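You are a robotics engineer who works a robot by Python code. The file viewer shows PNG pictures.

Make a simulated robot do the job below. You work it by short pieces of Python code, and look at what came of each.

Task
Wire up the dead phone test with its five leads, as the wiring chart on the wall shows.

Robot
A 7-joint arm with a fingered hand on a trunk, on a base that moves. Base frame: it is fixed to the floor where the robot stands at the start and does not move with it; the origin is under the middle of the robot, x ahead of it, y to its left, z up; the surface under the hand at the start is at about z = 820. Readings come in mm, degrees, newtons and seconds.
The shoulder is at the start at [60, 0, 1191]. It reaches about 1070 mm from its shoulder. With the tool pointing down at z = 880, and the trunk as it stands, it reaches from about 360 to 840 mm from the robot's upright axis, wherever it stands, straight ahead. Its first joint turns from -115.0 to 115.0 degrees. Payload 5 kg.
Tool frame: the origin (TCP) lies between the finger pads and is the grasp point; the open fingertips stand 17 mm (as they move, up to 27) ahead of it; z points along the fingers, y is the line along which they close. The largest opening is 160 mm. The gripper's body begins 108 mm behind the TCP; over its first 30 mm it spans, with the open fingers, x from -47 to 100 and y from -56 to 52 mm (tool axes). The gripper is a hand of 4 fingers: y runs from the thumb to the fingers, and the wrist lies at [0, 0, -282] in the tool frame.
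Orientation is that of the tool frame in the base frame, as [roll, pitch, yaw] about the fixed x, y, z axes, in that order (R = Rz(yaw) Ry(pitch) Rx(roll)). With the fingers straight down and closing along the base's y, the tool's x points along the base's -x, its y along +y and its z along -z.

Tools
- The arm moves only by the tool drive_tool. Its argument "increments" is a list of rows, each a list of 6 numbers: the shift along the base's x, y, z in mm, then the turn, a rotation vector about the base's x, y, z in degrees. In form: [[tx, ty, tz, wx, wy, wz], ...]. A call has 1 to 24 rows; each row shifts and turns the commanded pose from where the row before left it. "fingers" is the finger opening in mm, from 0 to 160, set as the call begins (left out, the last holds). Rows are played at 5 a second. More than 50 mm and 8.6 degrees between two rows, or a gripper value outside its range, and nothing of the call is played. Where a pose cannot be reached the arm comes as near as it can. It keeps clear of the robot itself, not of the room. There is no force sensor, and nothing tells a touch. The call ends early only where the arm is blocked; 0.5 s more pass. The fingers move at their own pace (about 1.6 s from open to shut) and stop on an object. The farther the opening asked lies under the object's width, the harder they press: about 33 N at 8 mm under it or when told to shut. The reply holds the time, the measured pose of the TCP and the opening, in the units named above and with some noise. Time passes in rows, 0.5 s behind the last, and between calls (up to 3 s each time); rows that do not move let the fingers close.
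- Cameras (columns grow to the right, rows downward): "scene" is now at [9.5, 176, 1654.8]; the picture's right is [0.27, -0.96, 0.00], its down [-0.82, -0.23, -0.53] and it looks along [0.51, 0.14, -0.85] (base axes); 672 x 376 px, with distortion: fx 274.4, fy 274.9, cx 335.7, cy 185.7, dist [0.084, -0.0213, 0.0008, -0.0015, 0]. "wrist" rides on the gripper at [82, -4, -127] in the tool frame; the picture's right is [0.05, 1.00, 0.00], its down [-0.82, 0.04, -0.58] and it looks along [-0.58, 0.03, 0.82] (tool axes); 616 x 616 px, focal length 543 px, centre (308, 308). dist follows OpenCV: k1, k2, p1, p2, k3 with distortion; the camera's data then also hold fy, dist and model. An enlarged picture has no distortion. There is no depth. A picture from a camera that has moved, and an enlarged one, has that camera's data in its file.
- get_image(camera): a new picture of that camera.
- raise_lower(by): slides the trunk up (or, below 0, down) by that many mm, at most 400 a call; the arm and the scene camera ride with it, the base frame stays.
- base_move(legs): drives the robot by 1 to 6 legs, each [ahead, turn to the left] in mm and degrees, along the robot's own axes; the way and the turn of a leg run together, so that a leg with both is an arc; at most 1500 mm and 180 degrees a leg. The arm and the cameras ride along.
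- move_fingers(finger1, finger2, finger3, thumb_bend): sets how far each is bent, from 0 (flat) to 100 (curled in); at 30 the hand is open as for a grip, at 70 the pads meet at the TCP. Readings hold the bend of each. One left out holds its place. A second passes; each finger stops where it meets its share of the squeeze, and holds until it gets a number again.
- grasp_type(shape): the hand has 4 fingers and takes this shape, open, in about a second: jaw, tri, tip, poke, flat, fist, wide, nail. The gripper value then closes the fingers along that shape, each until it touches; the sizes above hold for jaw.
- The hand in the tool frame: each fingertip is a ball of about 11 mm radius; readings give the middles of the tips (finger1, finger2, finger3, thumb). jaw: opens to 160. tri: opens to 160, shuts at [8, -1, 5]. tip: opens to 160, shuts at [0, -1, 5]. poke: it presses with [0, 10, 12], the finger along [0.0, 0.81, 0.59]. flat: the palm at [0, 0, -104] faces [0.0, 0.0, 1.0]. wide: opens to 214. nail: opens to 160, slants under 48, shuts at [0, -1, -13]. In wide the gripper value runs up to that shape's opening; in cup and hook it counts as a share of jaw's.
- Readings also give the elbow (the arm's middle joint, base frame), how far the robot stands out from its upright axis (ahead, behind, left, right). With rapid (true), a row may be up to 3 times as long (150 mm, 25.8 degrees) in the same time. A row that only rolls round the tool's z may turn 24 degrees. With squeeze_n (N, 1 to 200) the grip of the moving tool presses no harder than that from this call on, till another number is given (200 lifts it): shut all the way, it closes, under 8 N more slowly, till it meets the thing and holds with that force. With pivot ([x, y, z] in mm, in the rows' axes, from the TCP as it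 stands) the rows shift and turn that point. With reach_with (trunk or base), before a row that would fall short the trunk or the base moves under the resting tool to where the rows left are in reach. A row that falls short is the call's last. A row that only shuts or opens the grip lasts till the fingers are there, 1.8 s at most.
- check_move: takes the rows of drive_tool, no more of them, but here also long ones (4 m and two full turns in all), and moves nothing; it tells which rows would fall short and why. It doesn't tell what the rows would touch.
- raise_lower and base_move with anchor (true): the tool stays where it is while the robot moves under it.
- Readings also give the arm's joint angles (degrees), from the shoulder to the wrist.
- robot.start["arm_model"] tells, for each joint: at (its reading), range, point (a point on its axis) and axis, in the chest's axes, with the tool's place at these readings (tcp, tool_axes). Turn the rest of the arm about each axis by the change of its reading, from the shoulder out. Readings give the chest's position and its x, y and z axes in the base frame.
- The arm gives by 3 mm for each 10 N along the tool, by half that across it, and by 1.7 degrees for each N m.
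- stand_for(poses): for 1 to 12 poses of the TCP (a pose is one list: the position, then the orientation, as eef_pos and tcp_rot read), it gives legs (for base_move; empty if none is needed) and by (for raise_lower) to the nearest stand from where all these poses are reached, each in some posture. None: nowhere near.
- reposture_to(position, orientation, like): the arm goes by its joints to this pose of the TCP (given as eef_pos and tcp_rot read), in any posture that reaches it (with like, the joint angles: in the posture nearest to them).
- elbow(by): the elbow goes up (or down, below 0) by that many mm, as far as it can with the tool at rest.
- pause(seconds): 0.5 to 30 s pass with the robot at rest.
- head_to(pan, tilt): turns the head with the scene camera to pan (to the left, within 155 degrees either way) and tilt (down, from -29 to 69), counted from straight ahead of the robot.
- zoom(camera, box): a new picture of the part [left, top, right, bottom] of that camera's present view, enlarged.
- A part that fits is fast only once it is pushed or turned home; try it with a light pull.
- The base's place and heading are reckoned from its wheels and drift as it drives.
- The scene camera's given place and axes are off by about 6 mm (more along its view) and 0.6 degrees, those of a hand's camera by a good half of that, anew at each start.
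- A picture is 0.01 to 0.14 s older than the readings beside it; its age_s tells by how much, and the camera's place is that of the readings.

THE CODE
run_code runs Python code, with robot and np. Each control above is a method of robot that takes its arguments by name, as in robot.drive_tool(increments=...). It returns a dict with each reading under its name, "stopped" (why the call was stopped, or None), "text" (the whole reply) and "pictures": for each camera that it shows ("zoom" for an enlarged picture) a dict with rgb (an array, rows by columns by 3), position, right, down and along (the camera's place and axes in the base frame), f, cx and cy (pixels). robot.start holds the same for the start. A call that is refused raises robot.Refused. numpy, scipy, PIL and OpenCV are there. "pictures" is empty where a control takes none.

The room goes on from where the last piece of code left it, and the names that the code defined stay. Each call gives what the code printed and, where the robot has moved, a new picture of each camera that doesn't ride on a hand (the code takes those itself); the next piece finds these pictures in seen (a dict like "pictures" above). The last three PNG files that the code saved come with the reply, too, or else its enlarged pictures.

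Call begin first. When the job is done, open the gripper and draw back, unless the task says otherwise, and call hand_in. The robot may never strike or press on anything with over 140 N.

Request:
begin()

```text
The code runs in /workdir/runs/start0.
t: 0.0
eef_pos: [544.3, -30.6, 1075.6]
tcp_rot: [-180.0, 0.0, 180.0]
width: 159.9
shape: jaw
bend: [30.0, 30.0, 30.0, 30.0]
fingertips: [[29.6, 89.6, 6.5], [0.1, 89.8, 7.0], [-30.2, 90.5, 6.9], [-0.1, -92.3, 4.0]]
joint angles: [6.9, 15.5, 3.9, 109.8, -18.6, 64.1, -109.8]
elbow: [203.4, -12.6, 1552.0]
trunk travel left (down, up): [-800.0, 190.0]
robot x, y, heading: [2.2, 0.9, -0.0]
stands out: [603.0, 302.0, 345.0, 345.0]
chest position: [-0.6, 0.7, 1191.1]
chest axes: [[1.0, 0.0, 0.0], [0.0, 1.0, -0.0001], [0.0, 0.0001, 1.0]]
head pan, tilt: [15.6, 57.9]
at 0 s; pictures: scene
```

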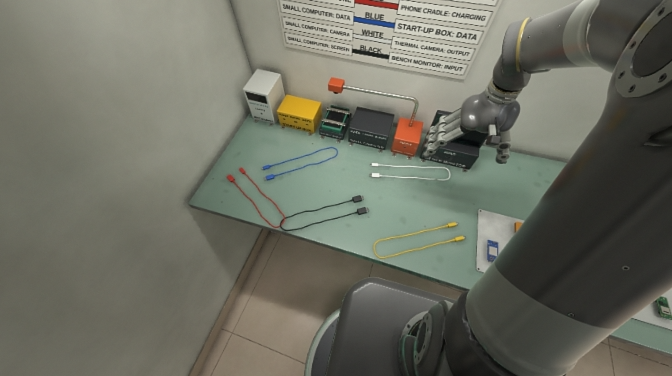

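```python
from PIL import Image
import cv2, json
def save(p,name):
    Image.fromarray(np.asarray(p['rgb']).astype(np.uint8)).save(name)
print(robot.start.keys())
print(robot.start['arm_model'])
print(robot.start['text'])
r=robot.zoom(camera='scene',box=[230,60,380,160]); save(r['pictures']['zoom'],'a.png')
print({k:v for k,v in r['pictures']['zoom'].items() if k!='rgb'}, r['pictures']['zoom']['rgb'].shape)
r=robot.zoom(camera='scene',box=[340,70,490,190]); save(r['pictures']['zoom'],'b.png')
r=robot.get_image(camera='wrist'); save(r['pictures']['wrist'],'c.png')
print(r['text'])
```

```text
dict_keys(['stopped', 'text', 't', 'eef_pos', 'tcp_rot', 'width', 'shape', 'bend', 'fingertips', 'joint angles', 'elbow', 'trunk travel left (down, up)', 'robot x, y, heading', 'stands out', 'chest position', 'chest axes', 'head pan, tilt', 'pictures', 'arm_model'])
{'at': [6.92, 15.52, 3.86, 109.83, -18.64, 64.06, -109.84], 'range': [[-112.0, 112.0], [-18.0, 155.0], [-147.0, 147.0], [2.0, 147.0], [-164.0, 164.0], [-164.0, 164.0], [-172.0, 172.0]], 'point': [[59.9, -0.1, -99.9], [59.9, -0.1, 0.1], [90.8, -3.8, 111.9], [200.8, -14.5, 362.3], [326.1, -20.8, 321.8], [544.1, -30.2, 167.3], [544.1, -30.2, 97.3]], 'axis': [[0.0, 0.0001, -1.0], [0.1205, 0.9927, 0.0001], [0.2657, -0.0323, 0.9635], [0.0558, 0.9983, 0.0181], [0.8153, -0.0351, -0.578], [0.294, 0.8145, -0.5001], [0.0002, 0.0, -1.0]], 'slides': [False, False, False, False, False, False, False], 'tcp': [544.1, -30.2, -114.4], 'tool_axes': [[-1.0, 0.0001, -0.0002], [0.0001, 1.0, 0.0], [0.0002, 0.0, -1.0]]}
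t: 0.0
eef_pos: [544.3, -30.6, 1075.6]
tcp_rot: [-180.0, 0.0, 180.0]
width: 159.9
shape: jaw
bend: [30.0, 30.0, 30.0, 30.0]
fingertips: [[29.6, 89.6, 6.5], [0.1, 89.8, 7.0], [-30.2, 90.5, 6.9], [-0.1, -92.3, 4.0]]
joint angles: [6.9, 15.5, 3.9, 109.8, -18.6, 64.1, -109.8]
elbow: [203.4, -12.6, 1552.0]
trunk travel left (down, up): [-800.0, 190.0]
robot x, y, heading: [2.2, 0.9, -0.0]
stands out: [603.0, 302.0, 345.0, 345.0]
chest position: [-0.6, 0.7, 1191.1]
chest axes: [[1.0, 0.0, 0.0], [0.0, 1.0, -0.0001], [0.0, 0.0001, 1.0]]
head pan, tilt: [15.6, 57.9]
{'position': array([   9.5,  176. , 1654.8]), 'right': array([ 0.2683, -0.9633,  0.    ]), 'down': array([-0.8165, -0.2275, -0.5306]), 'along': array([ 0.5112,  0.1424, -0.8476]), 'f': 1056.1, 'cx': 451.4, 'cy': 475.2, 'age_s': 0.05} (378, 672, 3)
taken
at 0 s; pictures: a.png, b.png, c.png
```

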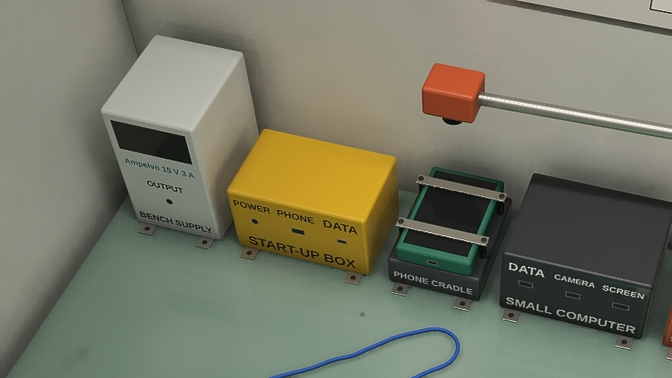

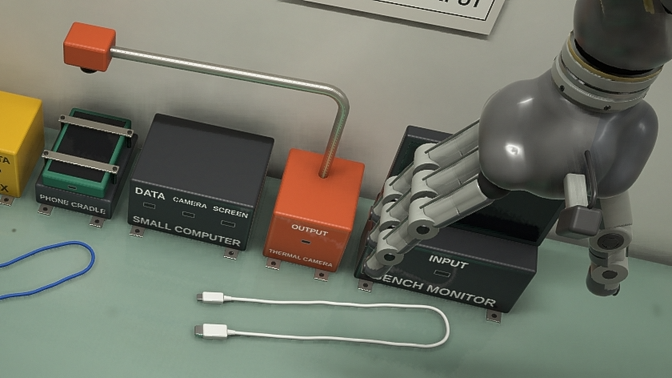

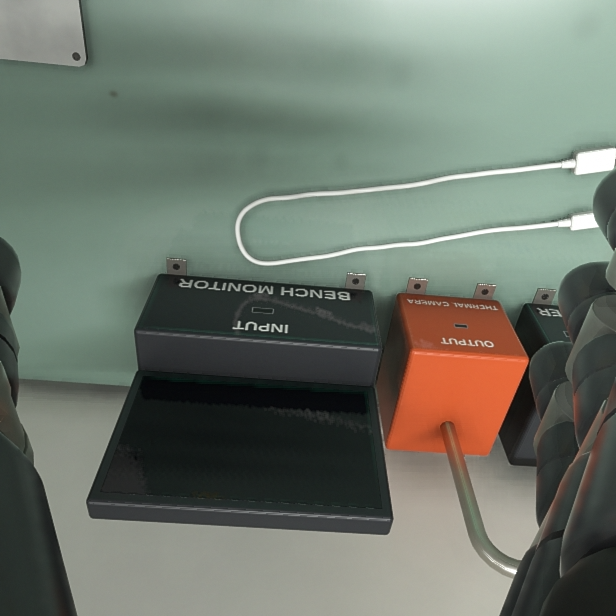

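```python
r=robot.head_to(pan=15.6,tilt=35)
r=robot.get_image(camera='scene'); save(r['pictures']['scene'],'a.png')
r=robot.zoom(camera='scene',box=[260,40,520,200]); save(r['pictures']['zoom'],'b.png')
```

```text
at 1 s; pictures: scene, a.png, b.png
```

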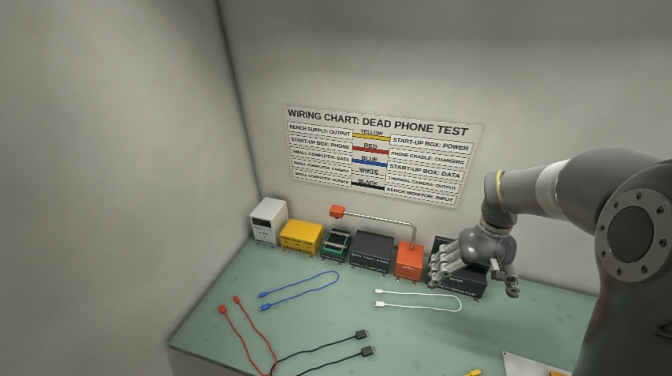

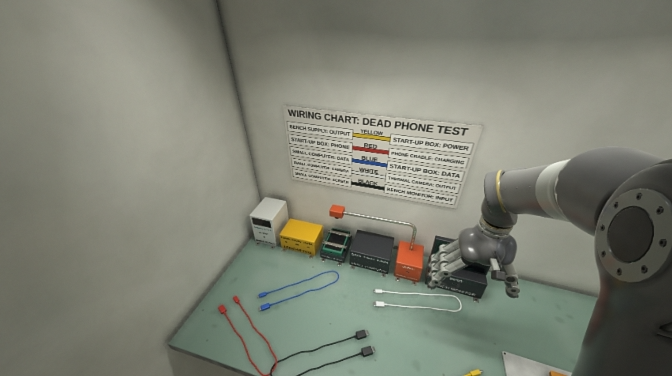

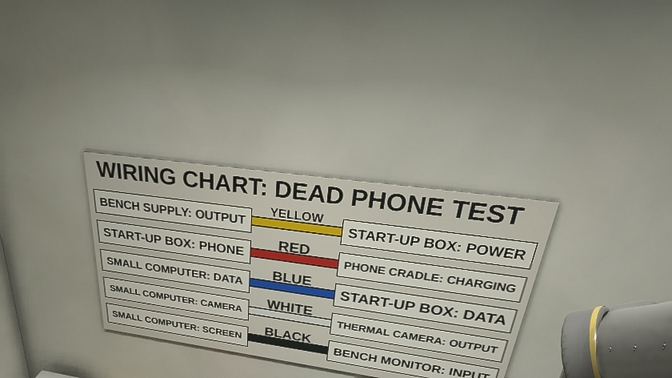

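```python
r=robot.zoom(camera='scene',box=[280,100,490,215]); save(r['pictures']['zoom'],'a.png')
r=robot.head_to(pan=15.6,tilt=58)
r=robot.zoom(camera='scene',box=[215,140,385,240]); save(r['pictures']['zoom'],'b.png'); zb=r['pictures']['zoom']
r=robot.zoom(camera='scene',box=[350,150,530,280]); save(r['pictures']['zoom'],'c.png'); zc=r['pictures']['zoom']
```

```text
at 3 s; pictures: scene, a.png, b.png, c.png
```

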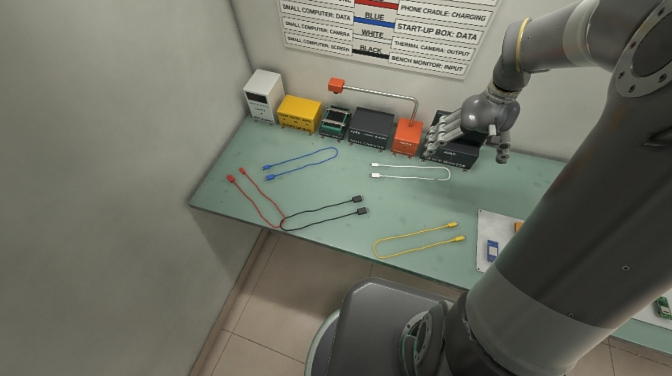

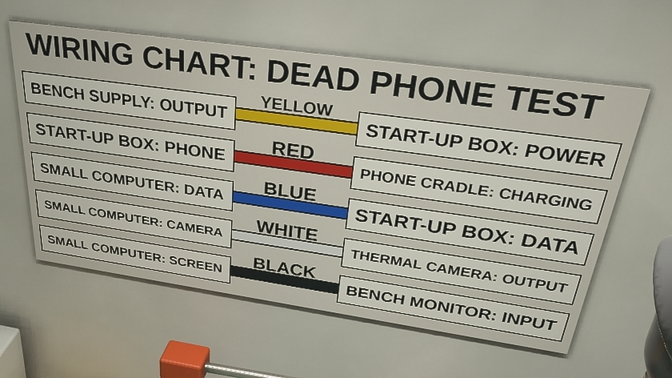

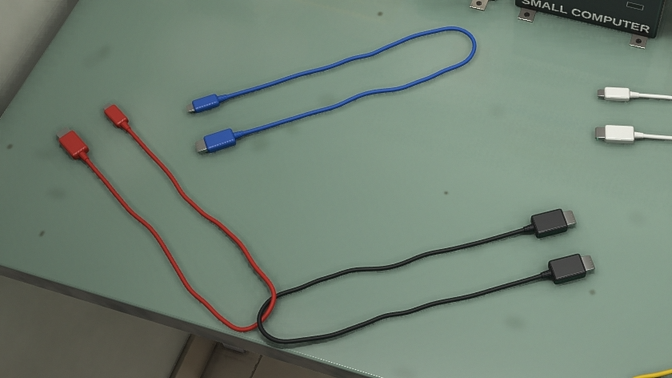

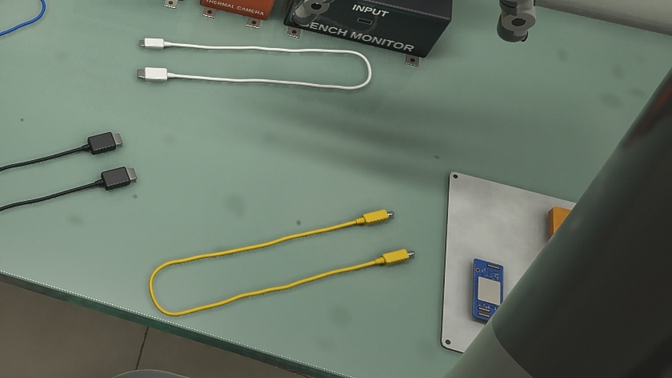

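```python
from scipy.spatial.transform import Rotation as Rot
np.set_printoptions(precision=1,suppress=True,linewidth=150)
def ray(p,u,v):
    if 'dist' in p and p.get('dist') is not None:
        K=np.array([[p['f'],0,p['cx']],[0,p.get('fy',p['f']),p['cy']],[0,0,1]])
        x,y=cv2.undistortPoints(np.array([[[u,v]]],float),K,np.array(p['dist'],float))[0,0]
    else:
        x=(u-p['cx'])/p['f']; y=(v-p['cy'])/p['f']
    d=x*np.array(p['right'])+y*np.array(p['down'])+np.array(p['along'])
    return np.array(p['position'],float), d/np.linalg.norm(d)
def onz(p,u,v,z=820):
    o,d=ray(p,u,v); return o+d*(z-o[2])/d[2]
def onx(p,u,v,x):
    o,d=ray(p,u,v); return o+d*(x-o[0])/d[0]
def proj(p,P):
    q=np.array(P,float)-np.array(p['position'])
    z=q@np.array(p['along'])
    return np.array([p['cx']+p['f']*(q@np.array(p['right']))/z, p['cy']+p['f']*(q@np.array(p['down']))/z])
def tri(obs):
    A=np.zeros((3,3));b=np.zeros(3)
    for p,u,v in obs:
        o,d=ray(p,u,v); M=np.eye(3)-np.outer(d,d); A+=M; b+=M@o
    X=np.linalg.solve(A,b)
    res=[]
    for p,u,v in obs:
        o,d=ray(p,u,v); res.append(np.linalg.norm(np.cross(X-o,d)))
    return X,np.array(res)
for n,(u,v) in dict(redA=(73,143),redC=(117,116),blueS=(206,103),blueA=(220,140),blk1=(549,222),blk2=(567,268),whS=(617,94),whA=(619,133),foot=(527,15),foot2=(640,42),edge=(0,268),edge2=(380,372)).items():
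    print(n,onz(zb,u,v,824))
for n,(u,v) in dict(y1=(375,217),y2=(396,257),plate=(452,172),plate2=(442,348),footm=(413,60)).items():
    print(n,onz(zc,u,v,824))
s=seen['scene']; print({k:v for k,v in s.items() if k!='rgb'})
for n,(u,v) in dict(corner=(188,204),back=(250,118),supfootL=(254,118),supfootR=(271,123),backR=(545,160)).items():
    print(n,onz(s,u,v,820))
```

```text
redA [441.6 688.8 824. ]
redC [481.8 662.2 824. ]
blueS [519.5 584.9 824. ]
blueA [482.6 554.6 824. ]
blk1 [479.4 230.1 824. ]
blk2 [438. 204. 824.]
whS [638.4 198.5 824. ]
whA [593.2 187.6 824. ]
foot [713.3 308.4 824. ]
foot2 [709.4 188.8 824. ]
edge [302.7 689.7 824. ]
edge2 [300.7 333.8 824. ]
y1 [468.2 -86.8 824. ]
y2 [ 426.1 -111.4  824. ]
plate [ 549.9 -169.6  824. ]
plate2 [ 337.8 -160.9  824. ]
footm [ 700.8 -121.2  824. ]
{'position': array([   9.5,  176. , 1654.8]), 'right': array([ 0.3, -1. ,  0. ]), 'down': array([-0.8, -0.2, -0.5]), 'along': array([ 0.5,  0.1, -0.8]), 'f': 274.4, 'cx': 335.7, 'cy': 185.7, 'fy': 274.9, 'dist': array([ 0.1, -0. ,  0. , -0. ,  0. ]), 'model': 'radial', 'age_s': 0.034}
corner [309.9 776.  820. ]
back [738.3 750.6 820. ]
supfootL [743.  734.8 820. ]
supfootR [736.2 656.6 820. ]
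backR [ 826.8 -394.2  820. ]
at 3 s; pictures: none, as the robot has not moved
```

```python
ims=[]
for pan,tilt in [(90,55),(150,55),(-70,50),(-150,55)]:
    robot.head_to(pan=pan,tilt=tilt)
    r=robot.get_image(camera='scene'); ims.append(r['pictures']['scene']['rgb'])
Image.fromarray(np.vstack([np.hstack(ims[:2]),np.hstack(ims[2:])]).astype(np.uint8)).save('a.png')
r=robot.head_to(pan=0,tilt=58)
```

```text
at 14 s; pictures: scene, a.png
```

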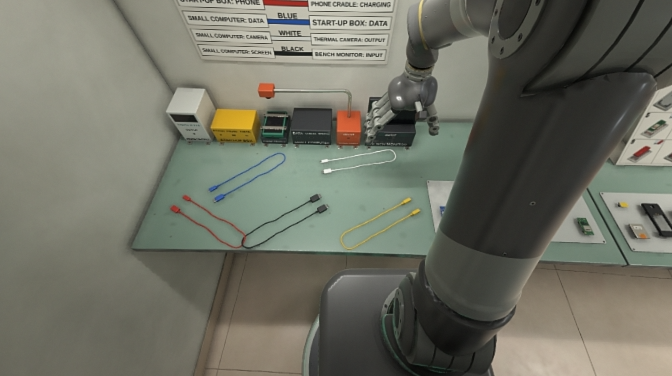

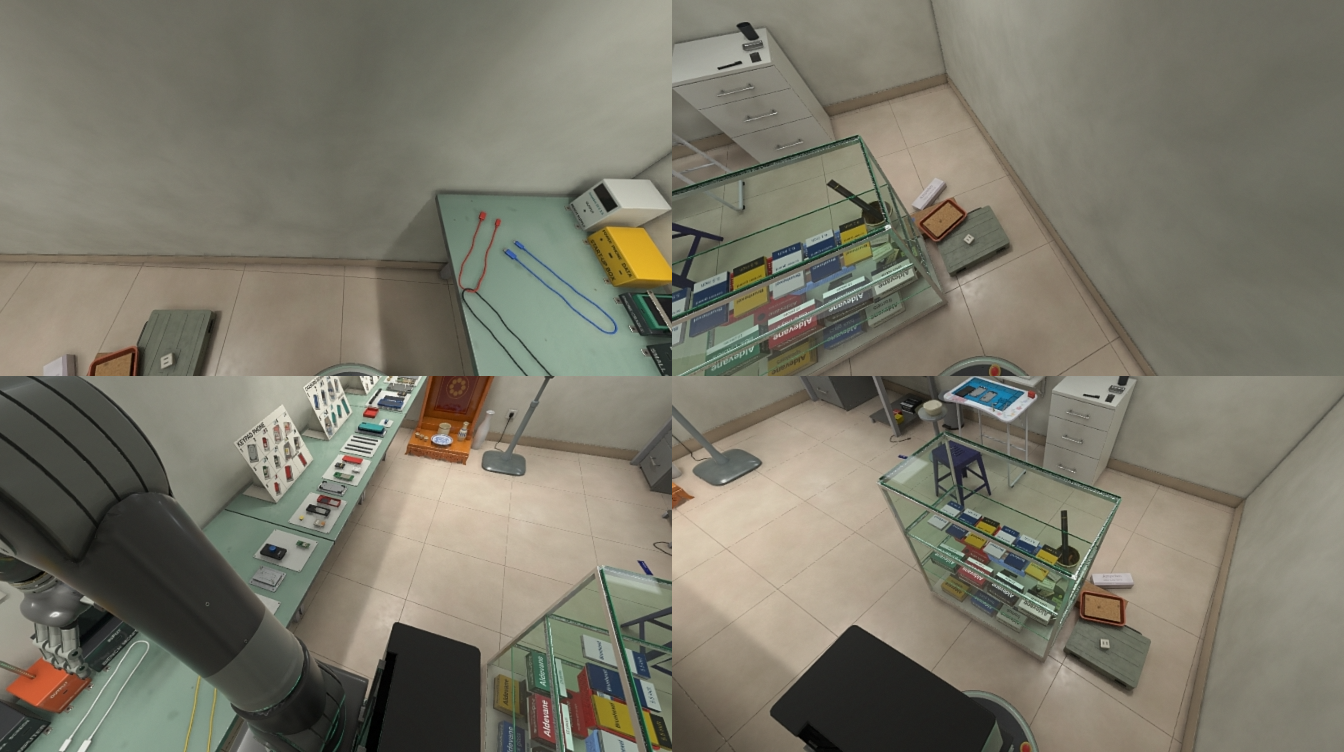

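```python
robot.head_to(pan=150,tilt=55); p=robot.get_image(camera='scene')['pictures']['scene']
print(p['position'])
for n,(u,v) in dict(cab=(947-672,304),cab2=(830-672,375),board=(1011-672,245),board2=(952-672,276),wall=(1120-672,340),wall2=(1050-672,240)).items(): print(n,onz(p,u,v,0))
robot.head_to(pan=60,tilt=69); p=robot.get_image(camera='scene')['pictures']['scene']; save(p,'a.png'); pa=p
robot.head_to(pan=0,tilt=69); p=robot.get_image(camera='scene')['pictures']['scene']; save(p,'b.png'); pb=p
print(p['position'])
```

```text
[-125.2  194.5 1658.6]
cab [-603.6   79.9    0. ]
cab2 [-600.2 -513.9    0. ]
board [-720.9  563.6    0. ]
board2 [-731.2  163.3    0. ]
wall [  2.1 793.1   0. ]
wall2 [-624.6  799.     0. ]
[  -1.8  156.7 1642.6]
at 21 s; pictures: scene, a.png, b.png
```

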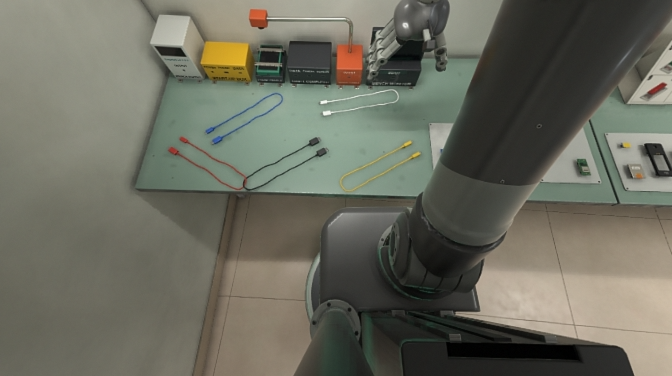

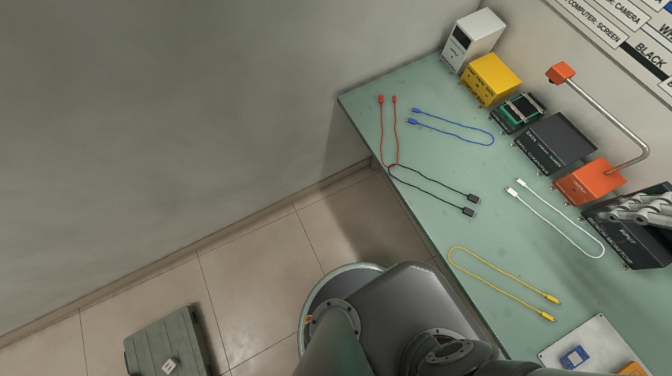

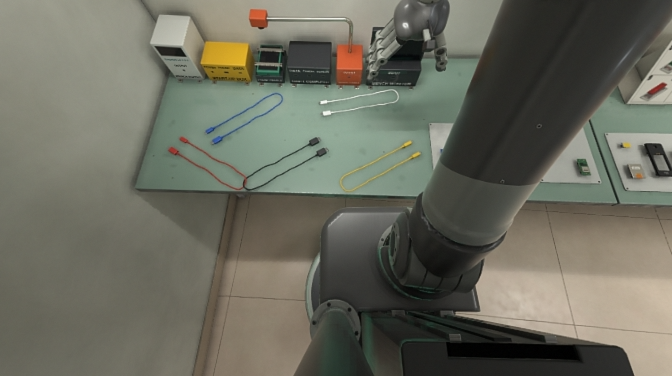

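```python
robot.head_to(pan=0,tilt=55)
ims=[];ims2=[]
for sh in ['nail','tip']:
    r=robot.grasp_type(shape=sh); print(sh,r['width'],r['bend'],r['fingertips'])
    for w in [60,40,26,16,8,0]:
        r=robot.drive_tool(increments=[[0]*6],fingers=w); print(w,r['width'],r['bend'],r['fingertips'])
        if w in (26,8):
            ims.append(robot.get_image(camera='wrist')['pictures']['wrist']['rgb'])
            ims2.append(robot.zoom(camera='scene',box=[360,70,480,170])['pictures']['zoom']['rgb'])
def grid(ims,name,nc=2):
    ims=[np.asarray(i).astype(np.uint8) for i in ims]
    h=max(i.shape[0] for i in ims); w=max(i.shape[1] for i in ims)
    nr=(len(ims)+nc-1)//nc
    G=np.zeros((nr*h,nc*w,3),np.uint8)
    for k,i in enumerate(ims): G[(k//nc)*h:(k//nc)*h+i.shape[0],(k%nc)*w:(k%nc)*w+i.shape[1]]=i
    Image.fromarray(G).save(name)
grid(ims,'a.png');grid(ims2,'b.png')
print(r['text'], r['pictures'].keys())
```

```text
nail 159.9 [2.0, 30.0, 2.0, 26.0] [[29.7, 122.7, -12.4], [0.1, 89.8, 7.0], [-29.7, 122.7, -13.0], [-0.1, -92.6, 4.4]]
60 60.0 [3.0, 58.0, 3.0, 50.0] [[30.3, 122.6, -13.2], [-0.2, 36.5, -2.9], [-29.8, 122.0, -13.3], [0.3, -41.4, -3.5]]
40 38.8 [4.0, 65.0, 4.0, 50.0] [[30.5, 121.2, -10.8], [0.1, 30.0, -12.5], [-30.9, 120.7, -11.0], [0.0, -33.4, -14.4]]
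26 23.8 [1.0, 70.0, 1.0, 54.0] [[31.1, 123.9, -14.0], [-0.1, 21.9, -12.4], [-30.0, 124.0, -14.8], [-0.3, -25.5, -14.4]]
16 14.4 [2.0, 71.0, 2.0, 57.0] [[30.1, 123.8, -15.1], [0.1, 18.0, -11.8], [-30.0, 123.8, -15.0], [-0.1, -21.3, -13.9]]
8 6.3 [1.0, 75.0, 1.0, 87.0] [[29.9, 124.1, -13.9], [0.7, 10.7, -14.0], [-30.2, 124.2, -13.5], [0.9, -15.4, -14.8]]
0 0.0 [5.0, 76.0, 5.0, 86.0] [[30.3, 119.3, -10.4], [0.5, 6.9, -12.8], [-29.8, 119.5, -10.6], [-0.3, -9.6, -15.5]]
tip 158.2 [3.0, 34.0, 3.0, 32.0] [[30.3, 121.9, -12.0], [-0.8, 81.6, 9.2], [-30.0, 121.5, -12.4], [-0.3, -85.7, 7.4]]
60 60.3 [3.0, 55.0, 3.0, 55.0] [[30.3, 121.9, -12.0], [-0.7, 39.8, 5.7], [-30.0, 121.5, -12.4], [0.4, -42.5, 4.0]]
40 40.3 [2.0, 61.0, 2.0, 60.0] [[29.5, 124.0, -15.2], [-0.2, 28.6, 5.6], [-29.0, 124.3, -15.4], [0.0, -32.4, 4.0]]
26 23.6 [4.0, 65.0, 4.0, 64.0] [[30.2, 121.2, -11.0], [-0.3, 19.7, 6.7], [-30.4, 121.1, -11.2], [-0.1, -23.2, 2.9]]
16 15.3 [2.0, 68.0, 2.0, 66.0] [[29.7, 124.1, -13.9], [0.1, 16.5, 5.5], [-30.1, 123.9, -13.6], [0.6, -18.3, 2.2]]
8 7.1 [3.0, 69.0, 3.0, 68.0] [[30.1, 121.6, -12.7], [0.0, 12.6, 6.2], [-29.6, 121.9, -11.8], [-0.2, -17.2, 3.4]]
0 0.1 [6.0, 71.0, 6.0, 70.0] [[30.4, 118.4, -10.6], [0.0, 6.3, 5.0], [-29.7, 118.8, -10.2], [-0.4, -9.9, 2.8]]
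t: 40.5
eef_pos: [544.4, -30.7, 1075.6]
tcp_rot: [-180.0, 0.0, 180.0]
width: 0.1
shape: tip
bend: [6.0, 71.0, 6.0, 70.0]
fingertips: [[30.4, 118.4, -10.6], [0.0, 6.3, 5.0], [-29.7, 118.8, -10.2], [-0.4, -9.9, 2.8]]
joint angles: [6.9, 15.5, 3.9, 109.8, -18.6, 64.1, -109.8]
elbow: [203.4, -12.6, 1552.0]
joints allow a turn about the tool's z of: [360.0, -70.0]
trunk travel left (down, up): [-800.0, 190.0]
robot x, y, heading: [2.2, 0.9, -0.0]
stands out: [603.0, 302.0, 345.0, 345.0]
chest position: [-0.6, 0.7, 1191.1]
chest axes: [[1.0, 0.0, -0.0001], [0.0, 1.0, 0.0], [0.0001, 0.0, 1.0]]
head pan, tilt: [0.0, 55.0] dict_keys([])
at 41 s; pictures: scene, a.png, b.png
```

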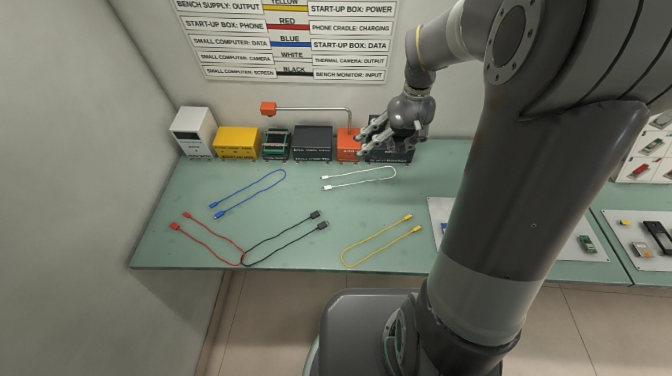

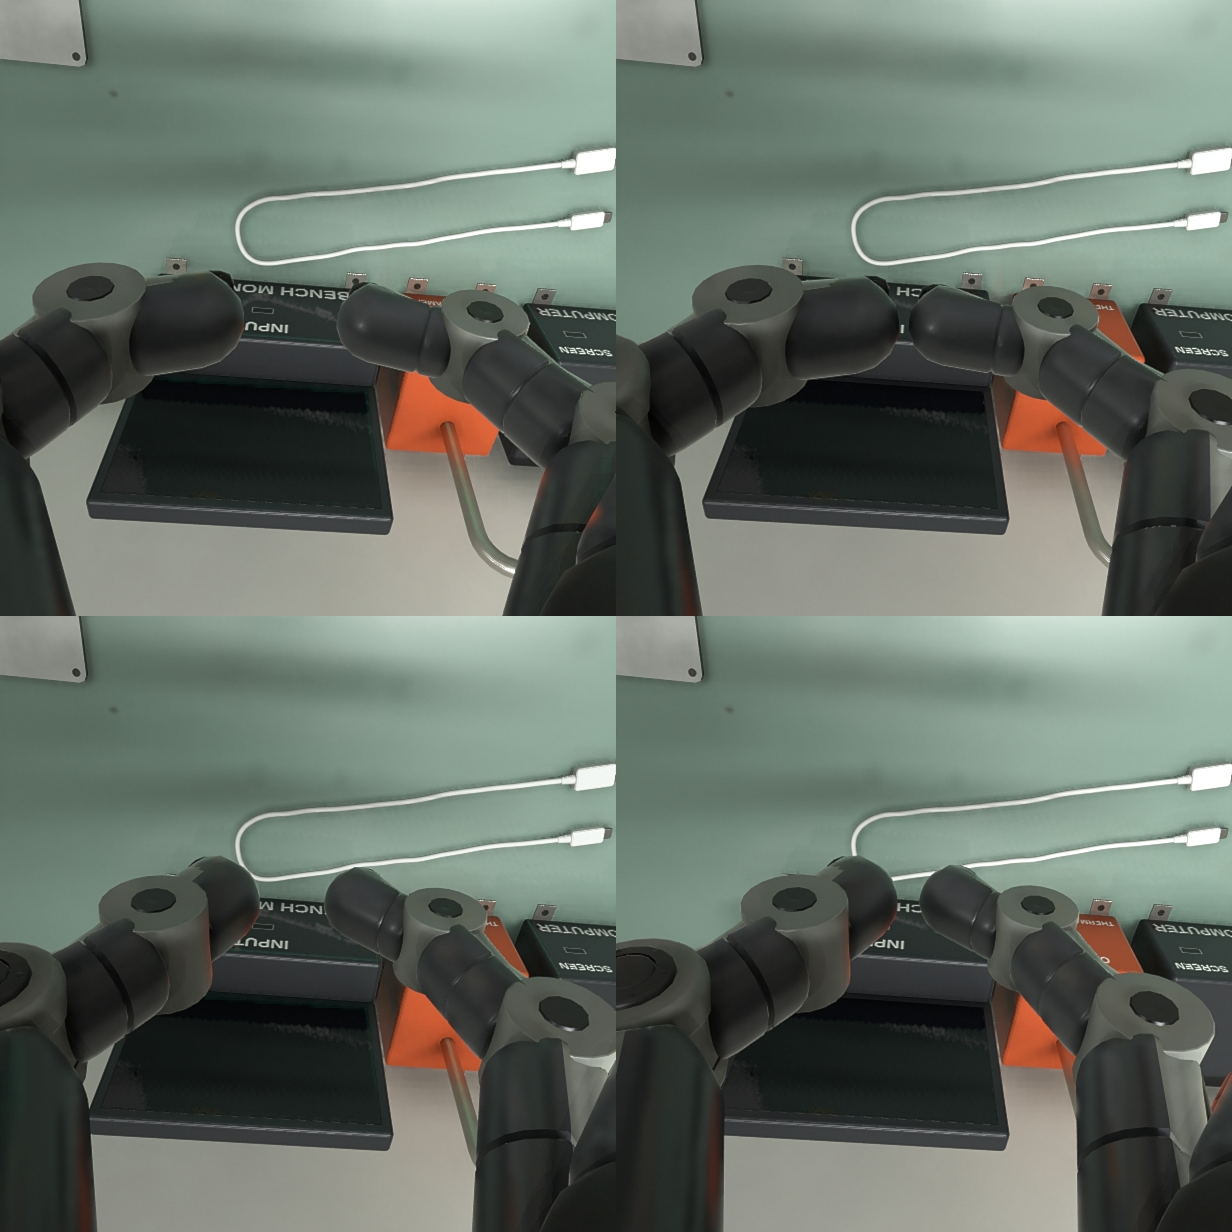

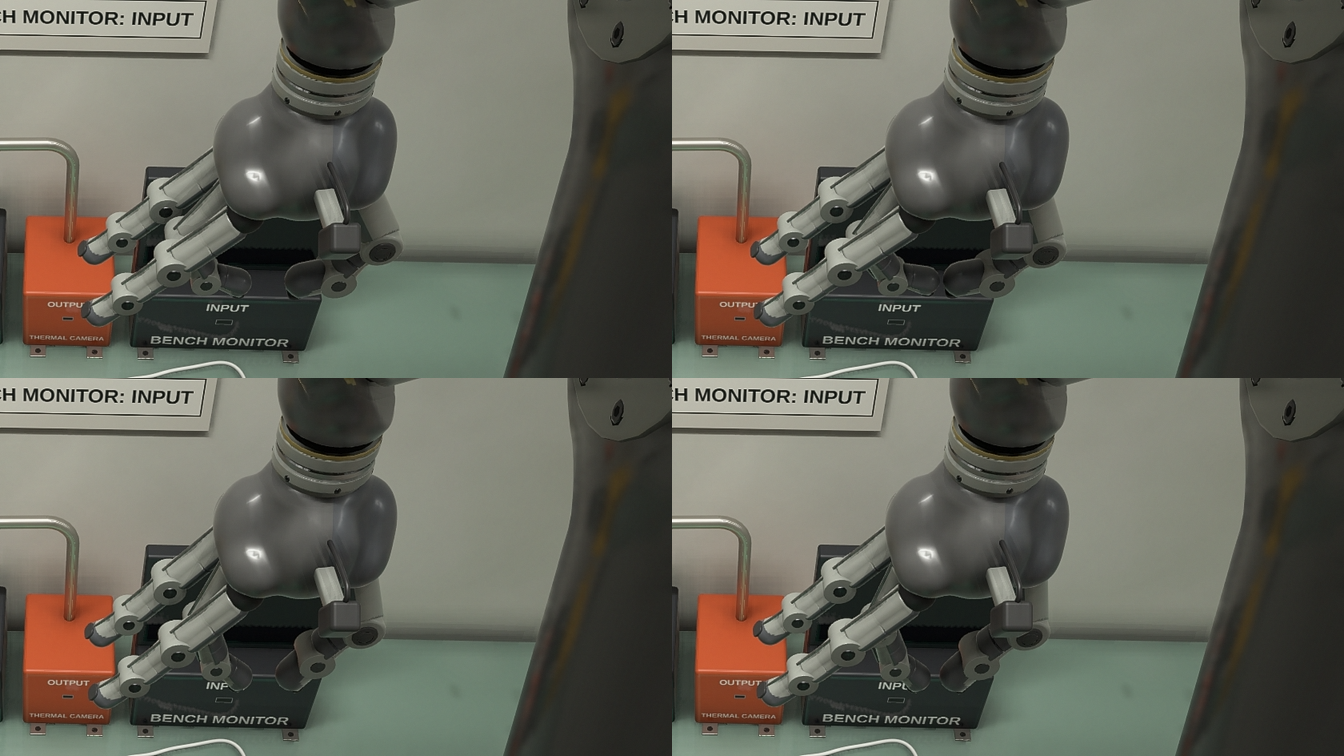

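```python
ims=[];ims2=[]
r=robot.grasp_type(shape='nail')
r=robot.drive_tool(increments=[[0]*6],fingers=16); print(r['width'],r['bend'],r['fingertips'])
for b in [15,30,45,60,70,80,90,100]:
    r=robot.move_fingers(finger1=b,finger3=b); print(b,r['shape'],r['width'],r['bend'],r['fingertips'])
    if b in (45,70,90,100):
        ims.append(robot.get_image(camera='wrist')['pictures']['wrist']['rgb'])
        ims2.append(robot.zoom(camera='scene',box=[360,70,480,170])['pictures']['zoom']['rgb'])
grid(ims,'a.png');grid(ims2,'b.png')
print(r['text'])
```

```text
15.3 [3.0, 72.0, 3.0, 56.0] [[29.8, 121.9, -13.2], [0.2, 17.0, -12.3], [-30.5, 121.9, -13.3], [-0.6, -21.1, -13.7]]
15 fingers 119.2 [15.0, 71.0, 15.0, 57.0] [[30.8, 109.7, -3.3], [-0.2, 17.4, -11.7], [-30.3, 109.5, -2.9], [-0.6, -21.1, -13.7]]
30 fingers 102.6 [30.0, 71.0, 30.0, 57.0] [[29.4, 92.1, 5.6], [-0.2, 17.4, -11.7], [-30.1, 91.0, 6.5], [-0.6, -21.1, -13.7]]
45 fingers 86.7 [38.0, 71.0, 38.0, 54.0] [[30.6, 73.9, 8.1], [-0.2, 17.4, -11.7], [-30.0, 73.9, 7.8], [0.8, -20.2, -11.8]]
60 fingers 49.5 [59.0, 71.0, 59.0, 53.0] [[29.5, 33.1, 7.0], [-0.2, 17.4, -11.7], [-29.9, 32.6, 7.5], [-0.2, -21.1, -14.1]]
70 fingers 33.7 [69.0, 71.0, 69.0, 53.0] [[29.0, 12.4, 6.5], [-0.2, 17.4, -11.7], [-29.4, 11.8, 6.4], [-0.2, -21.1, -14.1]]
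80 fingers 17.8 [80.0, 71.0, 80.0, 53.0] [[29.8, -9.0, -10.2], [-0.2, 17.4, -11.7], [-29.4, -8.7, -10.0], [-0.2, -21.1, -14.1]]
90 fingers 19.2 [90.0, 71.0, 90.0, 59.0] [[30.2, -21.5, -30.8], [-0.2, 17.4, -11.7], [-30.2, -20.7, -31.0], [0.6, -21.8, -14.9]]
100 fingers 33.9 [100.0, 71.0, 100.0, 59.0] [[30.6, -24.5, -51.7], [-0.2, 17.4, -11.7], [-29.7, -24.6, -51.9], [-0.2, -21.0, -14.1]]
t: 53.7
eef_pos: [544.4, -30.6, 1075.6]
tcp_rot: [-180.0, 0.0, 180.0]
width: 33.9
shape: fingers
bend: [100.0, 71.0, 100.0, 59.0]
fingertips: [[30.6, -24.5, -51.7], [-0.2, 17.4, -11.7], [-29.7, -24.6, -51.9], [-0.2, -21.0, -14.1]]
joint angles: [6.9, 15.5, 3.9, 109.8, -18.6, 64.1, -109.8]
elbow: [203.4, -12.6, 1552.0]
trunk travel left (down, up): [-800.0, 190.0]
robot x, y, heading: [2.2, 0.9, -0.0]
stands out: [603.0, 302.0, 345.0, 345.0]
chest position: [-0.6, 0.7, 1191.1]
chest axes: [[1.0, 0.0, -0.0001], [0.0, 1.0, 0.0], [0.0001, 0.0, 1.0]]
head pan, tilt: [0.0, 55.0]
at 54 s; pictures: scene, a.png, b.png
```

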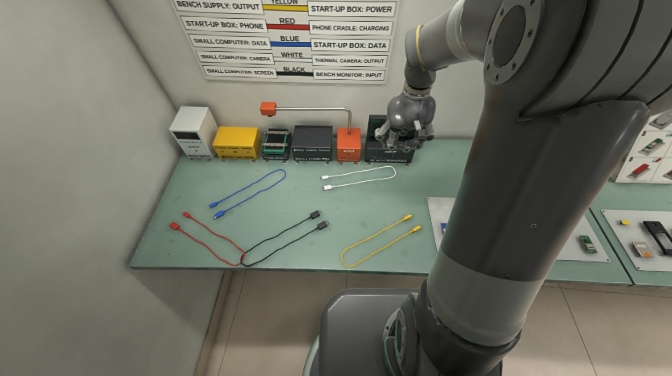

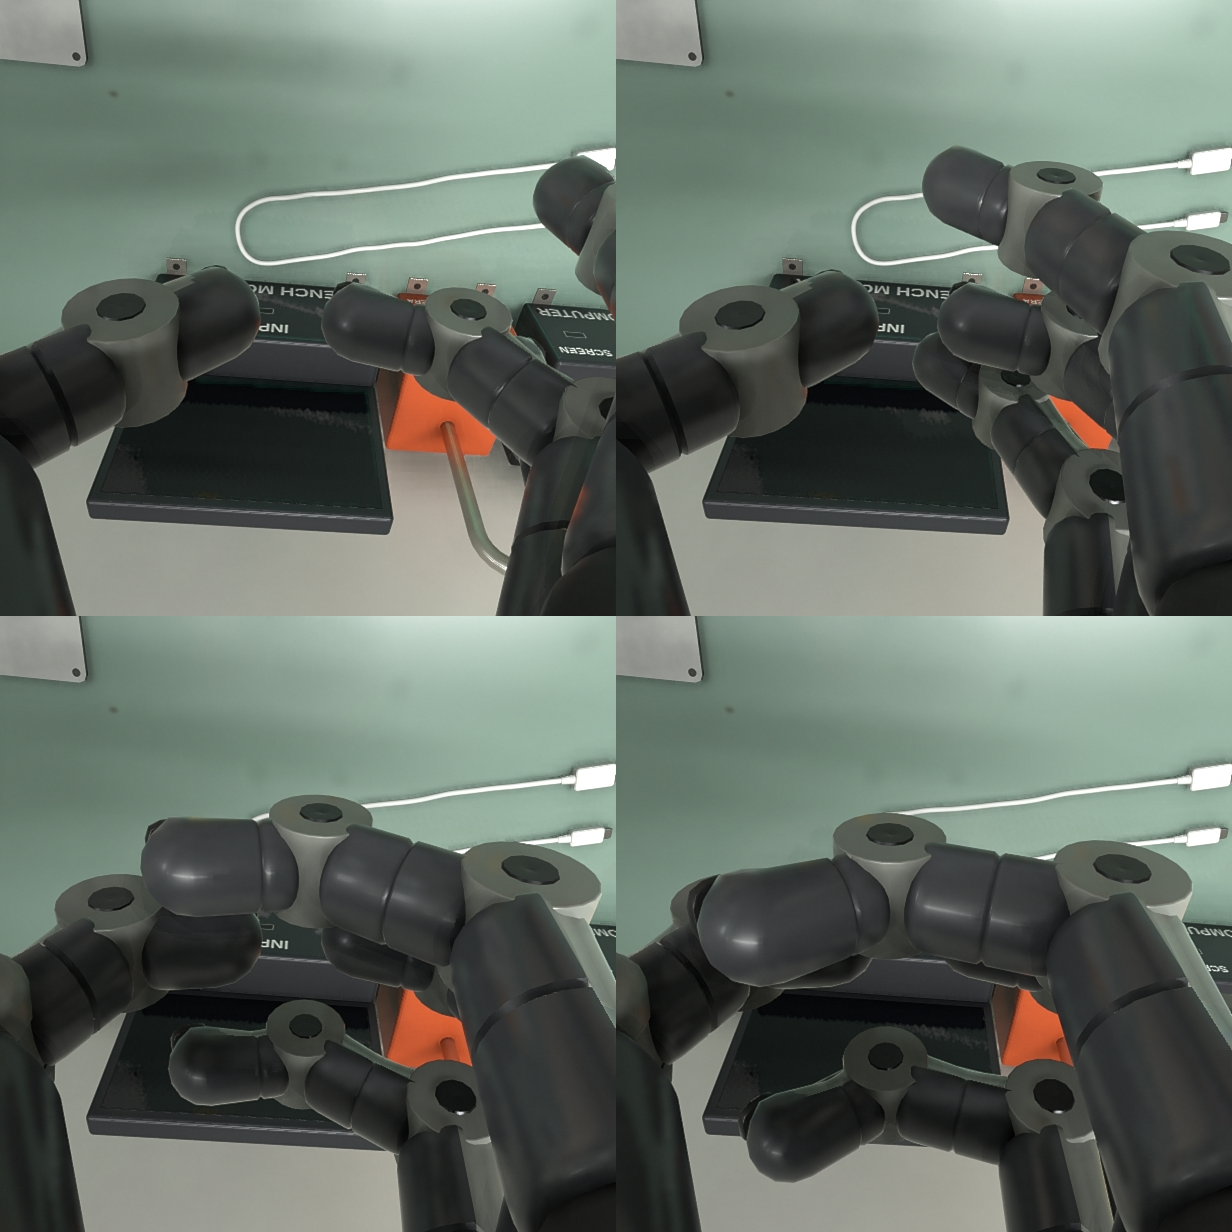

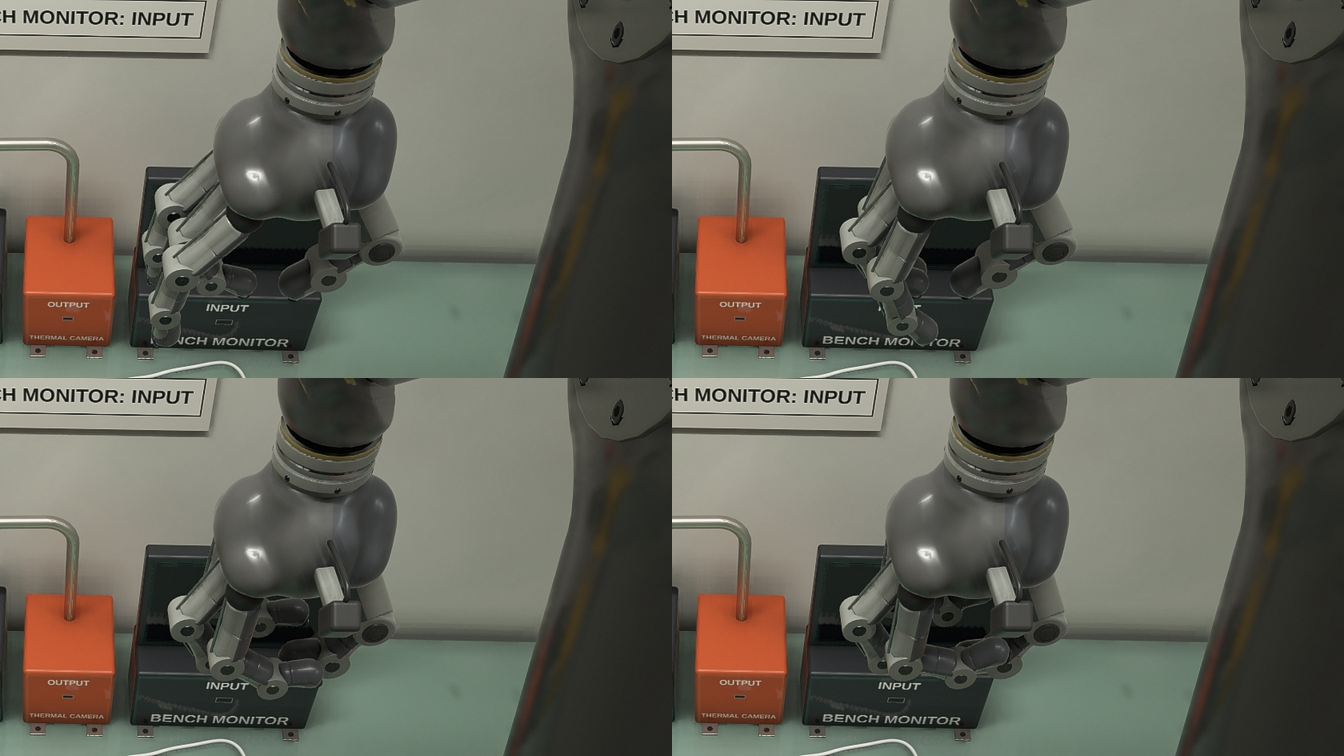

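```python
r=robot.grasp_type(shape='tip')
r=robot.drive_tool(increments=[[-40,0,25,0,0,0],[-40,0,25,0,0,0]],fingers=100)
r=robot.base_move(legs=[[-100,0],[0,-90]]); print(r['stopped'],r['robot x, y, heading'],r['stands out'])
r=robot.head_to(pan=150,tilt=65)
```

```text
None [-98.8, 2.4, -90.0] [525.0, 302.0, 345.0, 345.0]
at 63 s; pictures: scene
```

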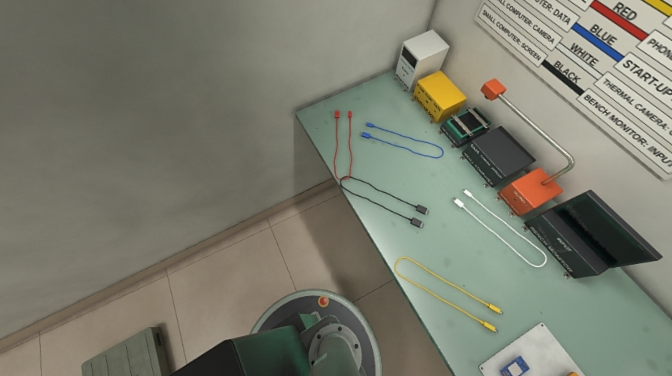

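```python
r=robot.base_move(legs=[[-290,0],[0,90]]); print(r['stopped'],r['robot x, y, heading'],r['stands out'],r['eef_pos'],r['tcp_rot'])
r=robot.head_to(pan=10,tilt=60)
```

```text
None [-101.5, 283.4, -0.8] [525.0, 302.0, 345.0, 345.0] [364.1, 244.8, 1126.0] [-179.9, 0.1, 178.9]
at 71 s; pictures: scene
```

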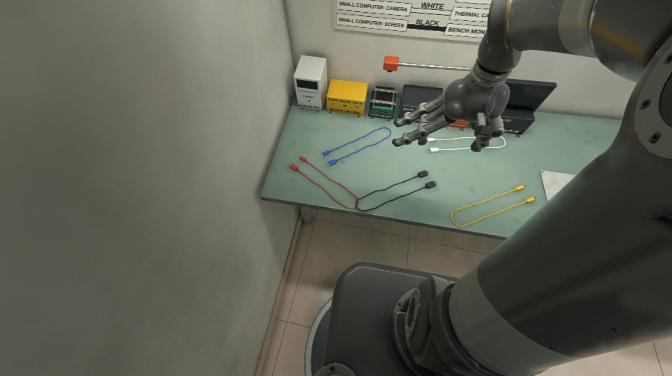

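```python
R0=np.diag([-1.,1,-1])
def Rm(yaw=0,a=0,roll=0):
    return Rot.from_euler('z',yaw,degrees=True).as_matrix()@Rot.from_euler('x',roll,degrees=True).as_matrix()@Rot.from_euler('y',-a,degrees=True).as_matrix()@R0
def rpy(R): return Rot.from_matrix(R).as_euler('xyz',degrees=True)
def Rof(r): return Rot.from_euler('xyz',r['tcp_rot'],degrees=True).as_matrix()
last=r
def st():
    global last
    last=robot.get_image(camera='wrist')
    if 'eef_pos' not in last: last=robot.pause(seconds=0.5)
    return np.array(last['eef_pos']),Rof(last)
def rows_to(P0,Ra,P1,Rb,step=40,astep=7):
    d=np.array(P1,float)-P0; w=Rot.from_matrix(Rb@Ra.T).as_rotvec(degrees=True)
    n=int(max(1,np.ceil(np.linalg.norm(d)/step),np.ceil(np.linalg.norm(w)/astep)))
    return [[float(x) for x in np.r_[d/n,w/n]]]*n
r=robot.get_image(camera='wrist'); print(r.keys())
P,R=st(); print(P,rpy(R))
for n,(Q,Rq) in dict(sup=([735,697,865],Rm(0,35)),sup0=([735,697,865],Rm(0,0)),mon=([700,-50,860],Rm(0,35)),comp=([705,250,860],Rm(0,35)),comp60=([705,250,860],Rm(0,55)),red=([441,689,830],Rm(40,30)),yel=([468,-87,830],Rm(-70,30)),wh=([593,187,830],Rm(100,30)),bl=([482,554,830],Rm(125,30)),blk=([438,204,830],Rm(-60,30))).items():
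    w=Rot.from_matrix(Rq@R.T).as_rotvec(degrees=True)
    c=robot.check_move(increments=[[float(x) for x in np.r_[np.array(Q)-P,w]]]); print(n,c['text'])
```

```text
dict_keys(['stopped', 'text', 'taken', 'pictures'])
[ 364.1  244.7 1126. ] [180.    0.1 178.9]
sup every row is in reach
fingertips at the last pose, as now bent (base frame): [[704.0, 821.0, 858.0], [740.0, 758.0, 859.0], [753.0, 821.0, 893.0], [738.0, 635.0, 862.0]]
sup0 would fall short: row 1 (row 1: the arm is stretched; short by 113.0 mm and 0.0 degrees; no clear posture reaches the last pose from here; it does with the base 200.0 mm ahead and 0.0 to the left; with reach_with the robot looks for a place from which the rows are in reach)
fingertips at the last pose, as now bent (base frame): [[706.0, 821.0, 878.0], [736.0, 758.0, 858.0], [766.0, 821.0, 878.0], [736.0, 635.0, 861.0]]
mon every row is in reach
fingertips at the last pose, as now bent (base frame): [[669.0, 74.0, 853.0], [705.0, 11.0, 854.0], [718.0, 74.0, 888.0], [703.0, -112.0, 857.0]]
comp every row is in reach
fingertips at the last pose, as now bent (base frame): [[674.0, 374.0, 853.0], [710.0, 311.0, 854.0], [723.0, 374.0, 888.0], [708.0, 188.0, 857.0]]
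comp60 every row is in reach
fingertips at the last pose, as now bent (base frame): [[678.0, 374.0, 843.0], [712.0, 311.0, 856.0], [713.0, 374.0, 892.0], [709.0, 188.0, 858.0]]
red every row is in reach
fingertips at the last pose, as now bent (base frame): [[338.0, 763.0, 826.0], [406.0, 738.0, 824.0], [378.0, 796.0, 856.0], [484.0, 643.0, 827.0]]
yel every row is in reach
fingertips at the last pose, as now bent (base frame): [[574.0, -14.0, 826.0], [527.0, -69.0, 824.0], [591.0, -63.0, 856.0], [411.0, -110.0, 827.0]]
wh would fall short: row 1 (row 1: joint 7 at its end (1 is at the shoulder); short by 83.0 mm and 23.0 degrees; another posture of the arm reaches the last pose; with reach_with the robot looks for a place from which the rows are in reach)
fingertips at the last pose, as now bent (base frame): [[479.0, 134.0, 826.0], [534.0, 181.0, 824.0], [470.0, 186.0, 856.0], [656.0, 200.0, 827.0]]
bl would fall short: row 1 (row 1: joint 7 at its end (1 is at the shoulder); short by 46.0 mm and 14.0 degrees; another posture of the arm reaches the last pose; with reach_with the robot looks for a place from which the rows are in reach)
fingertips at the last pose, as now bent (base frame): [[401.0, 457.0, 826.0], [432.0, 523.0, 824.0], [371.0, 500.0, 856.0], [534.0, 592.0, 827.0]]
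blk every row is in reach
fingertips at the last pose, as now bent (base frame): [[529.0, 294.0, 826.0], [493.0, 231.0, 824.0], [555.0, 249.0, 856.0], [385.0, 171.0, 827.0]]
at 72 s; pictures: scene
```

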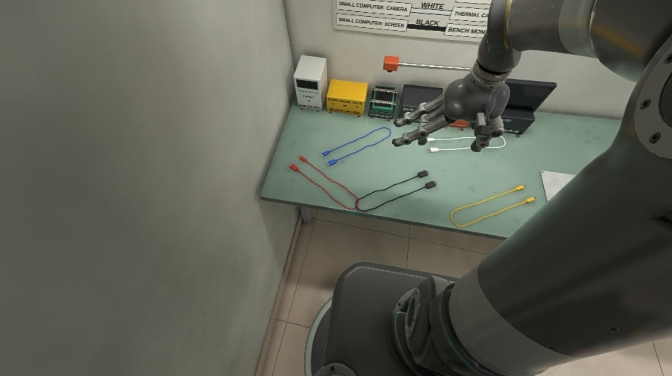

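```python
def upd(r):
    global last
    last=r
    if r.get('stopped'): print('STOPPED:',r['stopped'])
    return r
def cur(): return np.array(last['eef_pos'],float),Rof(last)
def drive(rows,**k):
    r=None
    for i in range(0,len(rows),24):
        r=upd(robot.drive_tool(increments=rows[i:i+24],**k))
        if r.get('stopped'): break
    return r
def go(P1,R1=None,step=40,astep=7,**k):
    P0,Ra=cur()
    if R1 is None: R1=Ra
    r=drive(rows_to(P0,Ra,P1,R1,step,astep),**k)
    P,R=cur(); e=np.linalg.norm(P-np.array(P1)); ea=np.degrees(Rot.from_matrix(R@R1.T).magnitude())
    if e>3 or ea>1.5: print('go: off by',round(e,1),round(ea,1),P,r['text'][-300:] if e>8 else '')
    return r
def wr():
    return robot.get_image(camera='wrist')['pictures']['wrist']
def wz(box):
    return robot.zoom(camera='wrist',box=[int(b) for b in box])['pictures']['zoom']
def sz(box):
    return robot.zoom(camera='scene',box=[int(b) for b in box])['pictures']['zoom']
def wzat(P,half=52,p=None):
    p=p or wr(); u,v=proj(p,P); u=np.clip(u,half,616-half); v=np.clip(v,half,616-half)
    return wz([u-half,v-half,u+half,v+half])
upd(robot.pause(seconds=0.5))
go([560,280,1000],Rm(0,35),fingers=120)
go([600,280,915],Rm(0,35))
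S={}
S['c']=wr(); print(last['joint angles'],last['elbow'],{k:v for k,v in S['c'].items() if k!='rgb'})
save(S['c'],'a.png')
```

```text
[-3.1, 37.0, -2.4, 116.3, -2.2, -9.8, -82.0] [226.1, 291.4, 1477.1] {'position': array([459.9, 276.6, 970.5]), 'right': array([-0.,  1., -0.]), 'down': array([0.3, 0. , 0.9]), 'along': array([ 0.9,  0. , -0.3]), 'f': 542.6, 'cx': 308.0, 'cy': 308.0, 'age_s': 0.033}
at 75 s; pictures: scene, a.png
```

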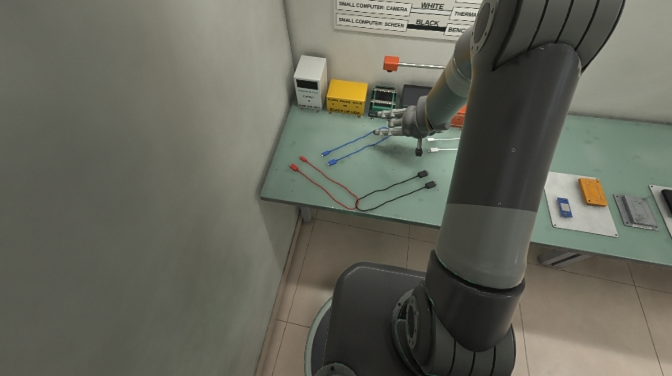

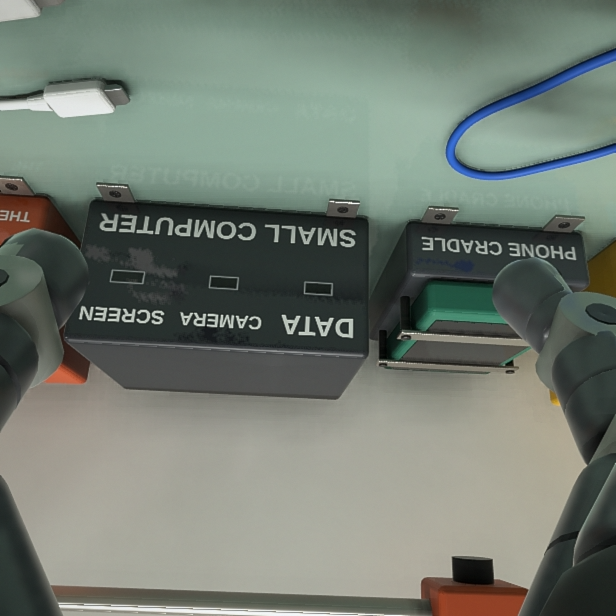

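```python
def flip(p):
    q=dict(p); h,w=p['rgb'].shape[:2]
    q['rgb']=np.ascontiguousarray(p['rgb'][::-1,::-1]); q['right']=-np.array(p['right']); q['down']=-np.array(p['down']); q['cx']=w-p['cx']; q['cy']=h-p['cy']; return q
def wr():
    q=flip(robot.get_image(camera='wrist')['pictures']['wrist']); q['tcp']=cur(); return q
def wz(box):
    l,t,r_,b=box
    q=flip(robot.zoom(camera='wrist',box=[int(616-r_),int(616-b),int(616-l),int(616-t)])['pictures']['zoom']); q['tcp']=cur(); return q
def wzat(P,half=52,p=None):
    p=p or wr(); u,v=proj(p,P); u=int(np.clip(u,half,616-half)); v=int(np.clip(v,half,616-half))
    return wz([u-half,v-half,u+half,v+half])
S['c']=wr()
S['cz']=wz([260,270,520,420])
z1=wz([245,275,349,379]); z2=wz([340,280,444,384]); z3=wz([437,287,541,391]); z4=wz([470,460,600,590])
print(z1['rgb'].shape,z1['f'],z1['cx'],z1['cy'])
grid([z['rgb'] for z in (z1,z2,z3,z4)],'a.png'); S['cz1']=z1;S['cz2']=z2;S['cz3']=z3
save(S['c'],'b.png')
```

```text
(616, 616, 3) 3213.9 373.2 195.5
at 75 s; pictures: a.png, b.png
```

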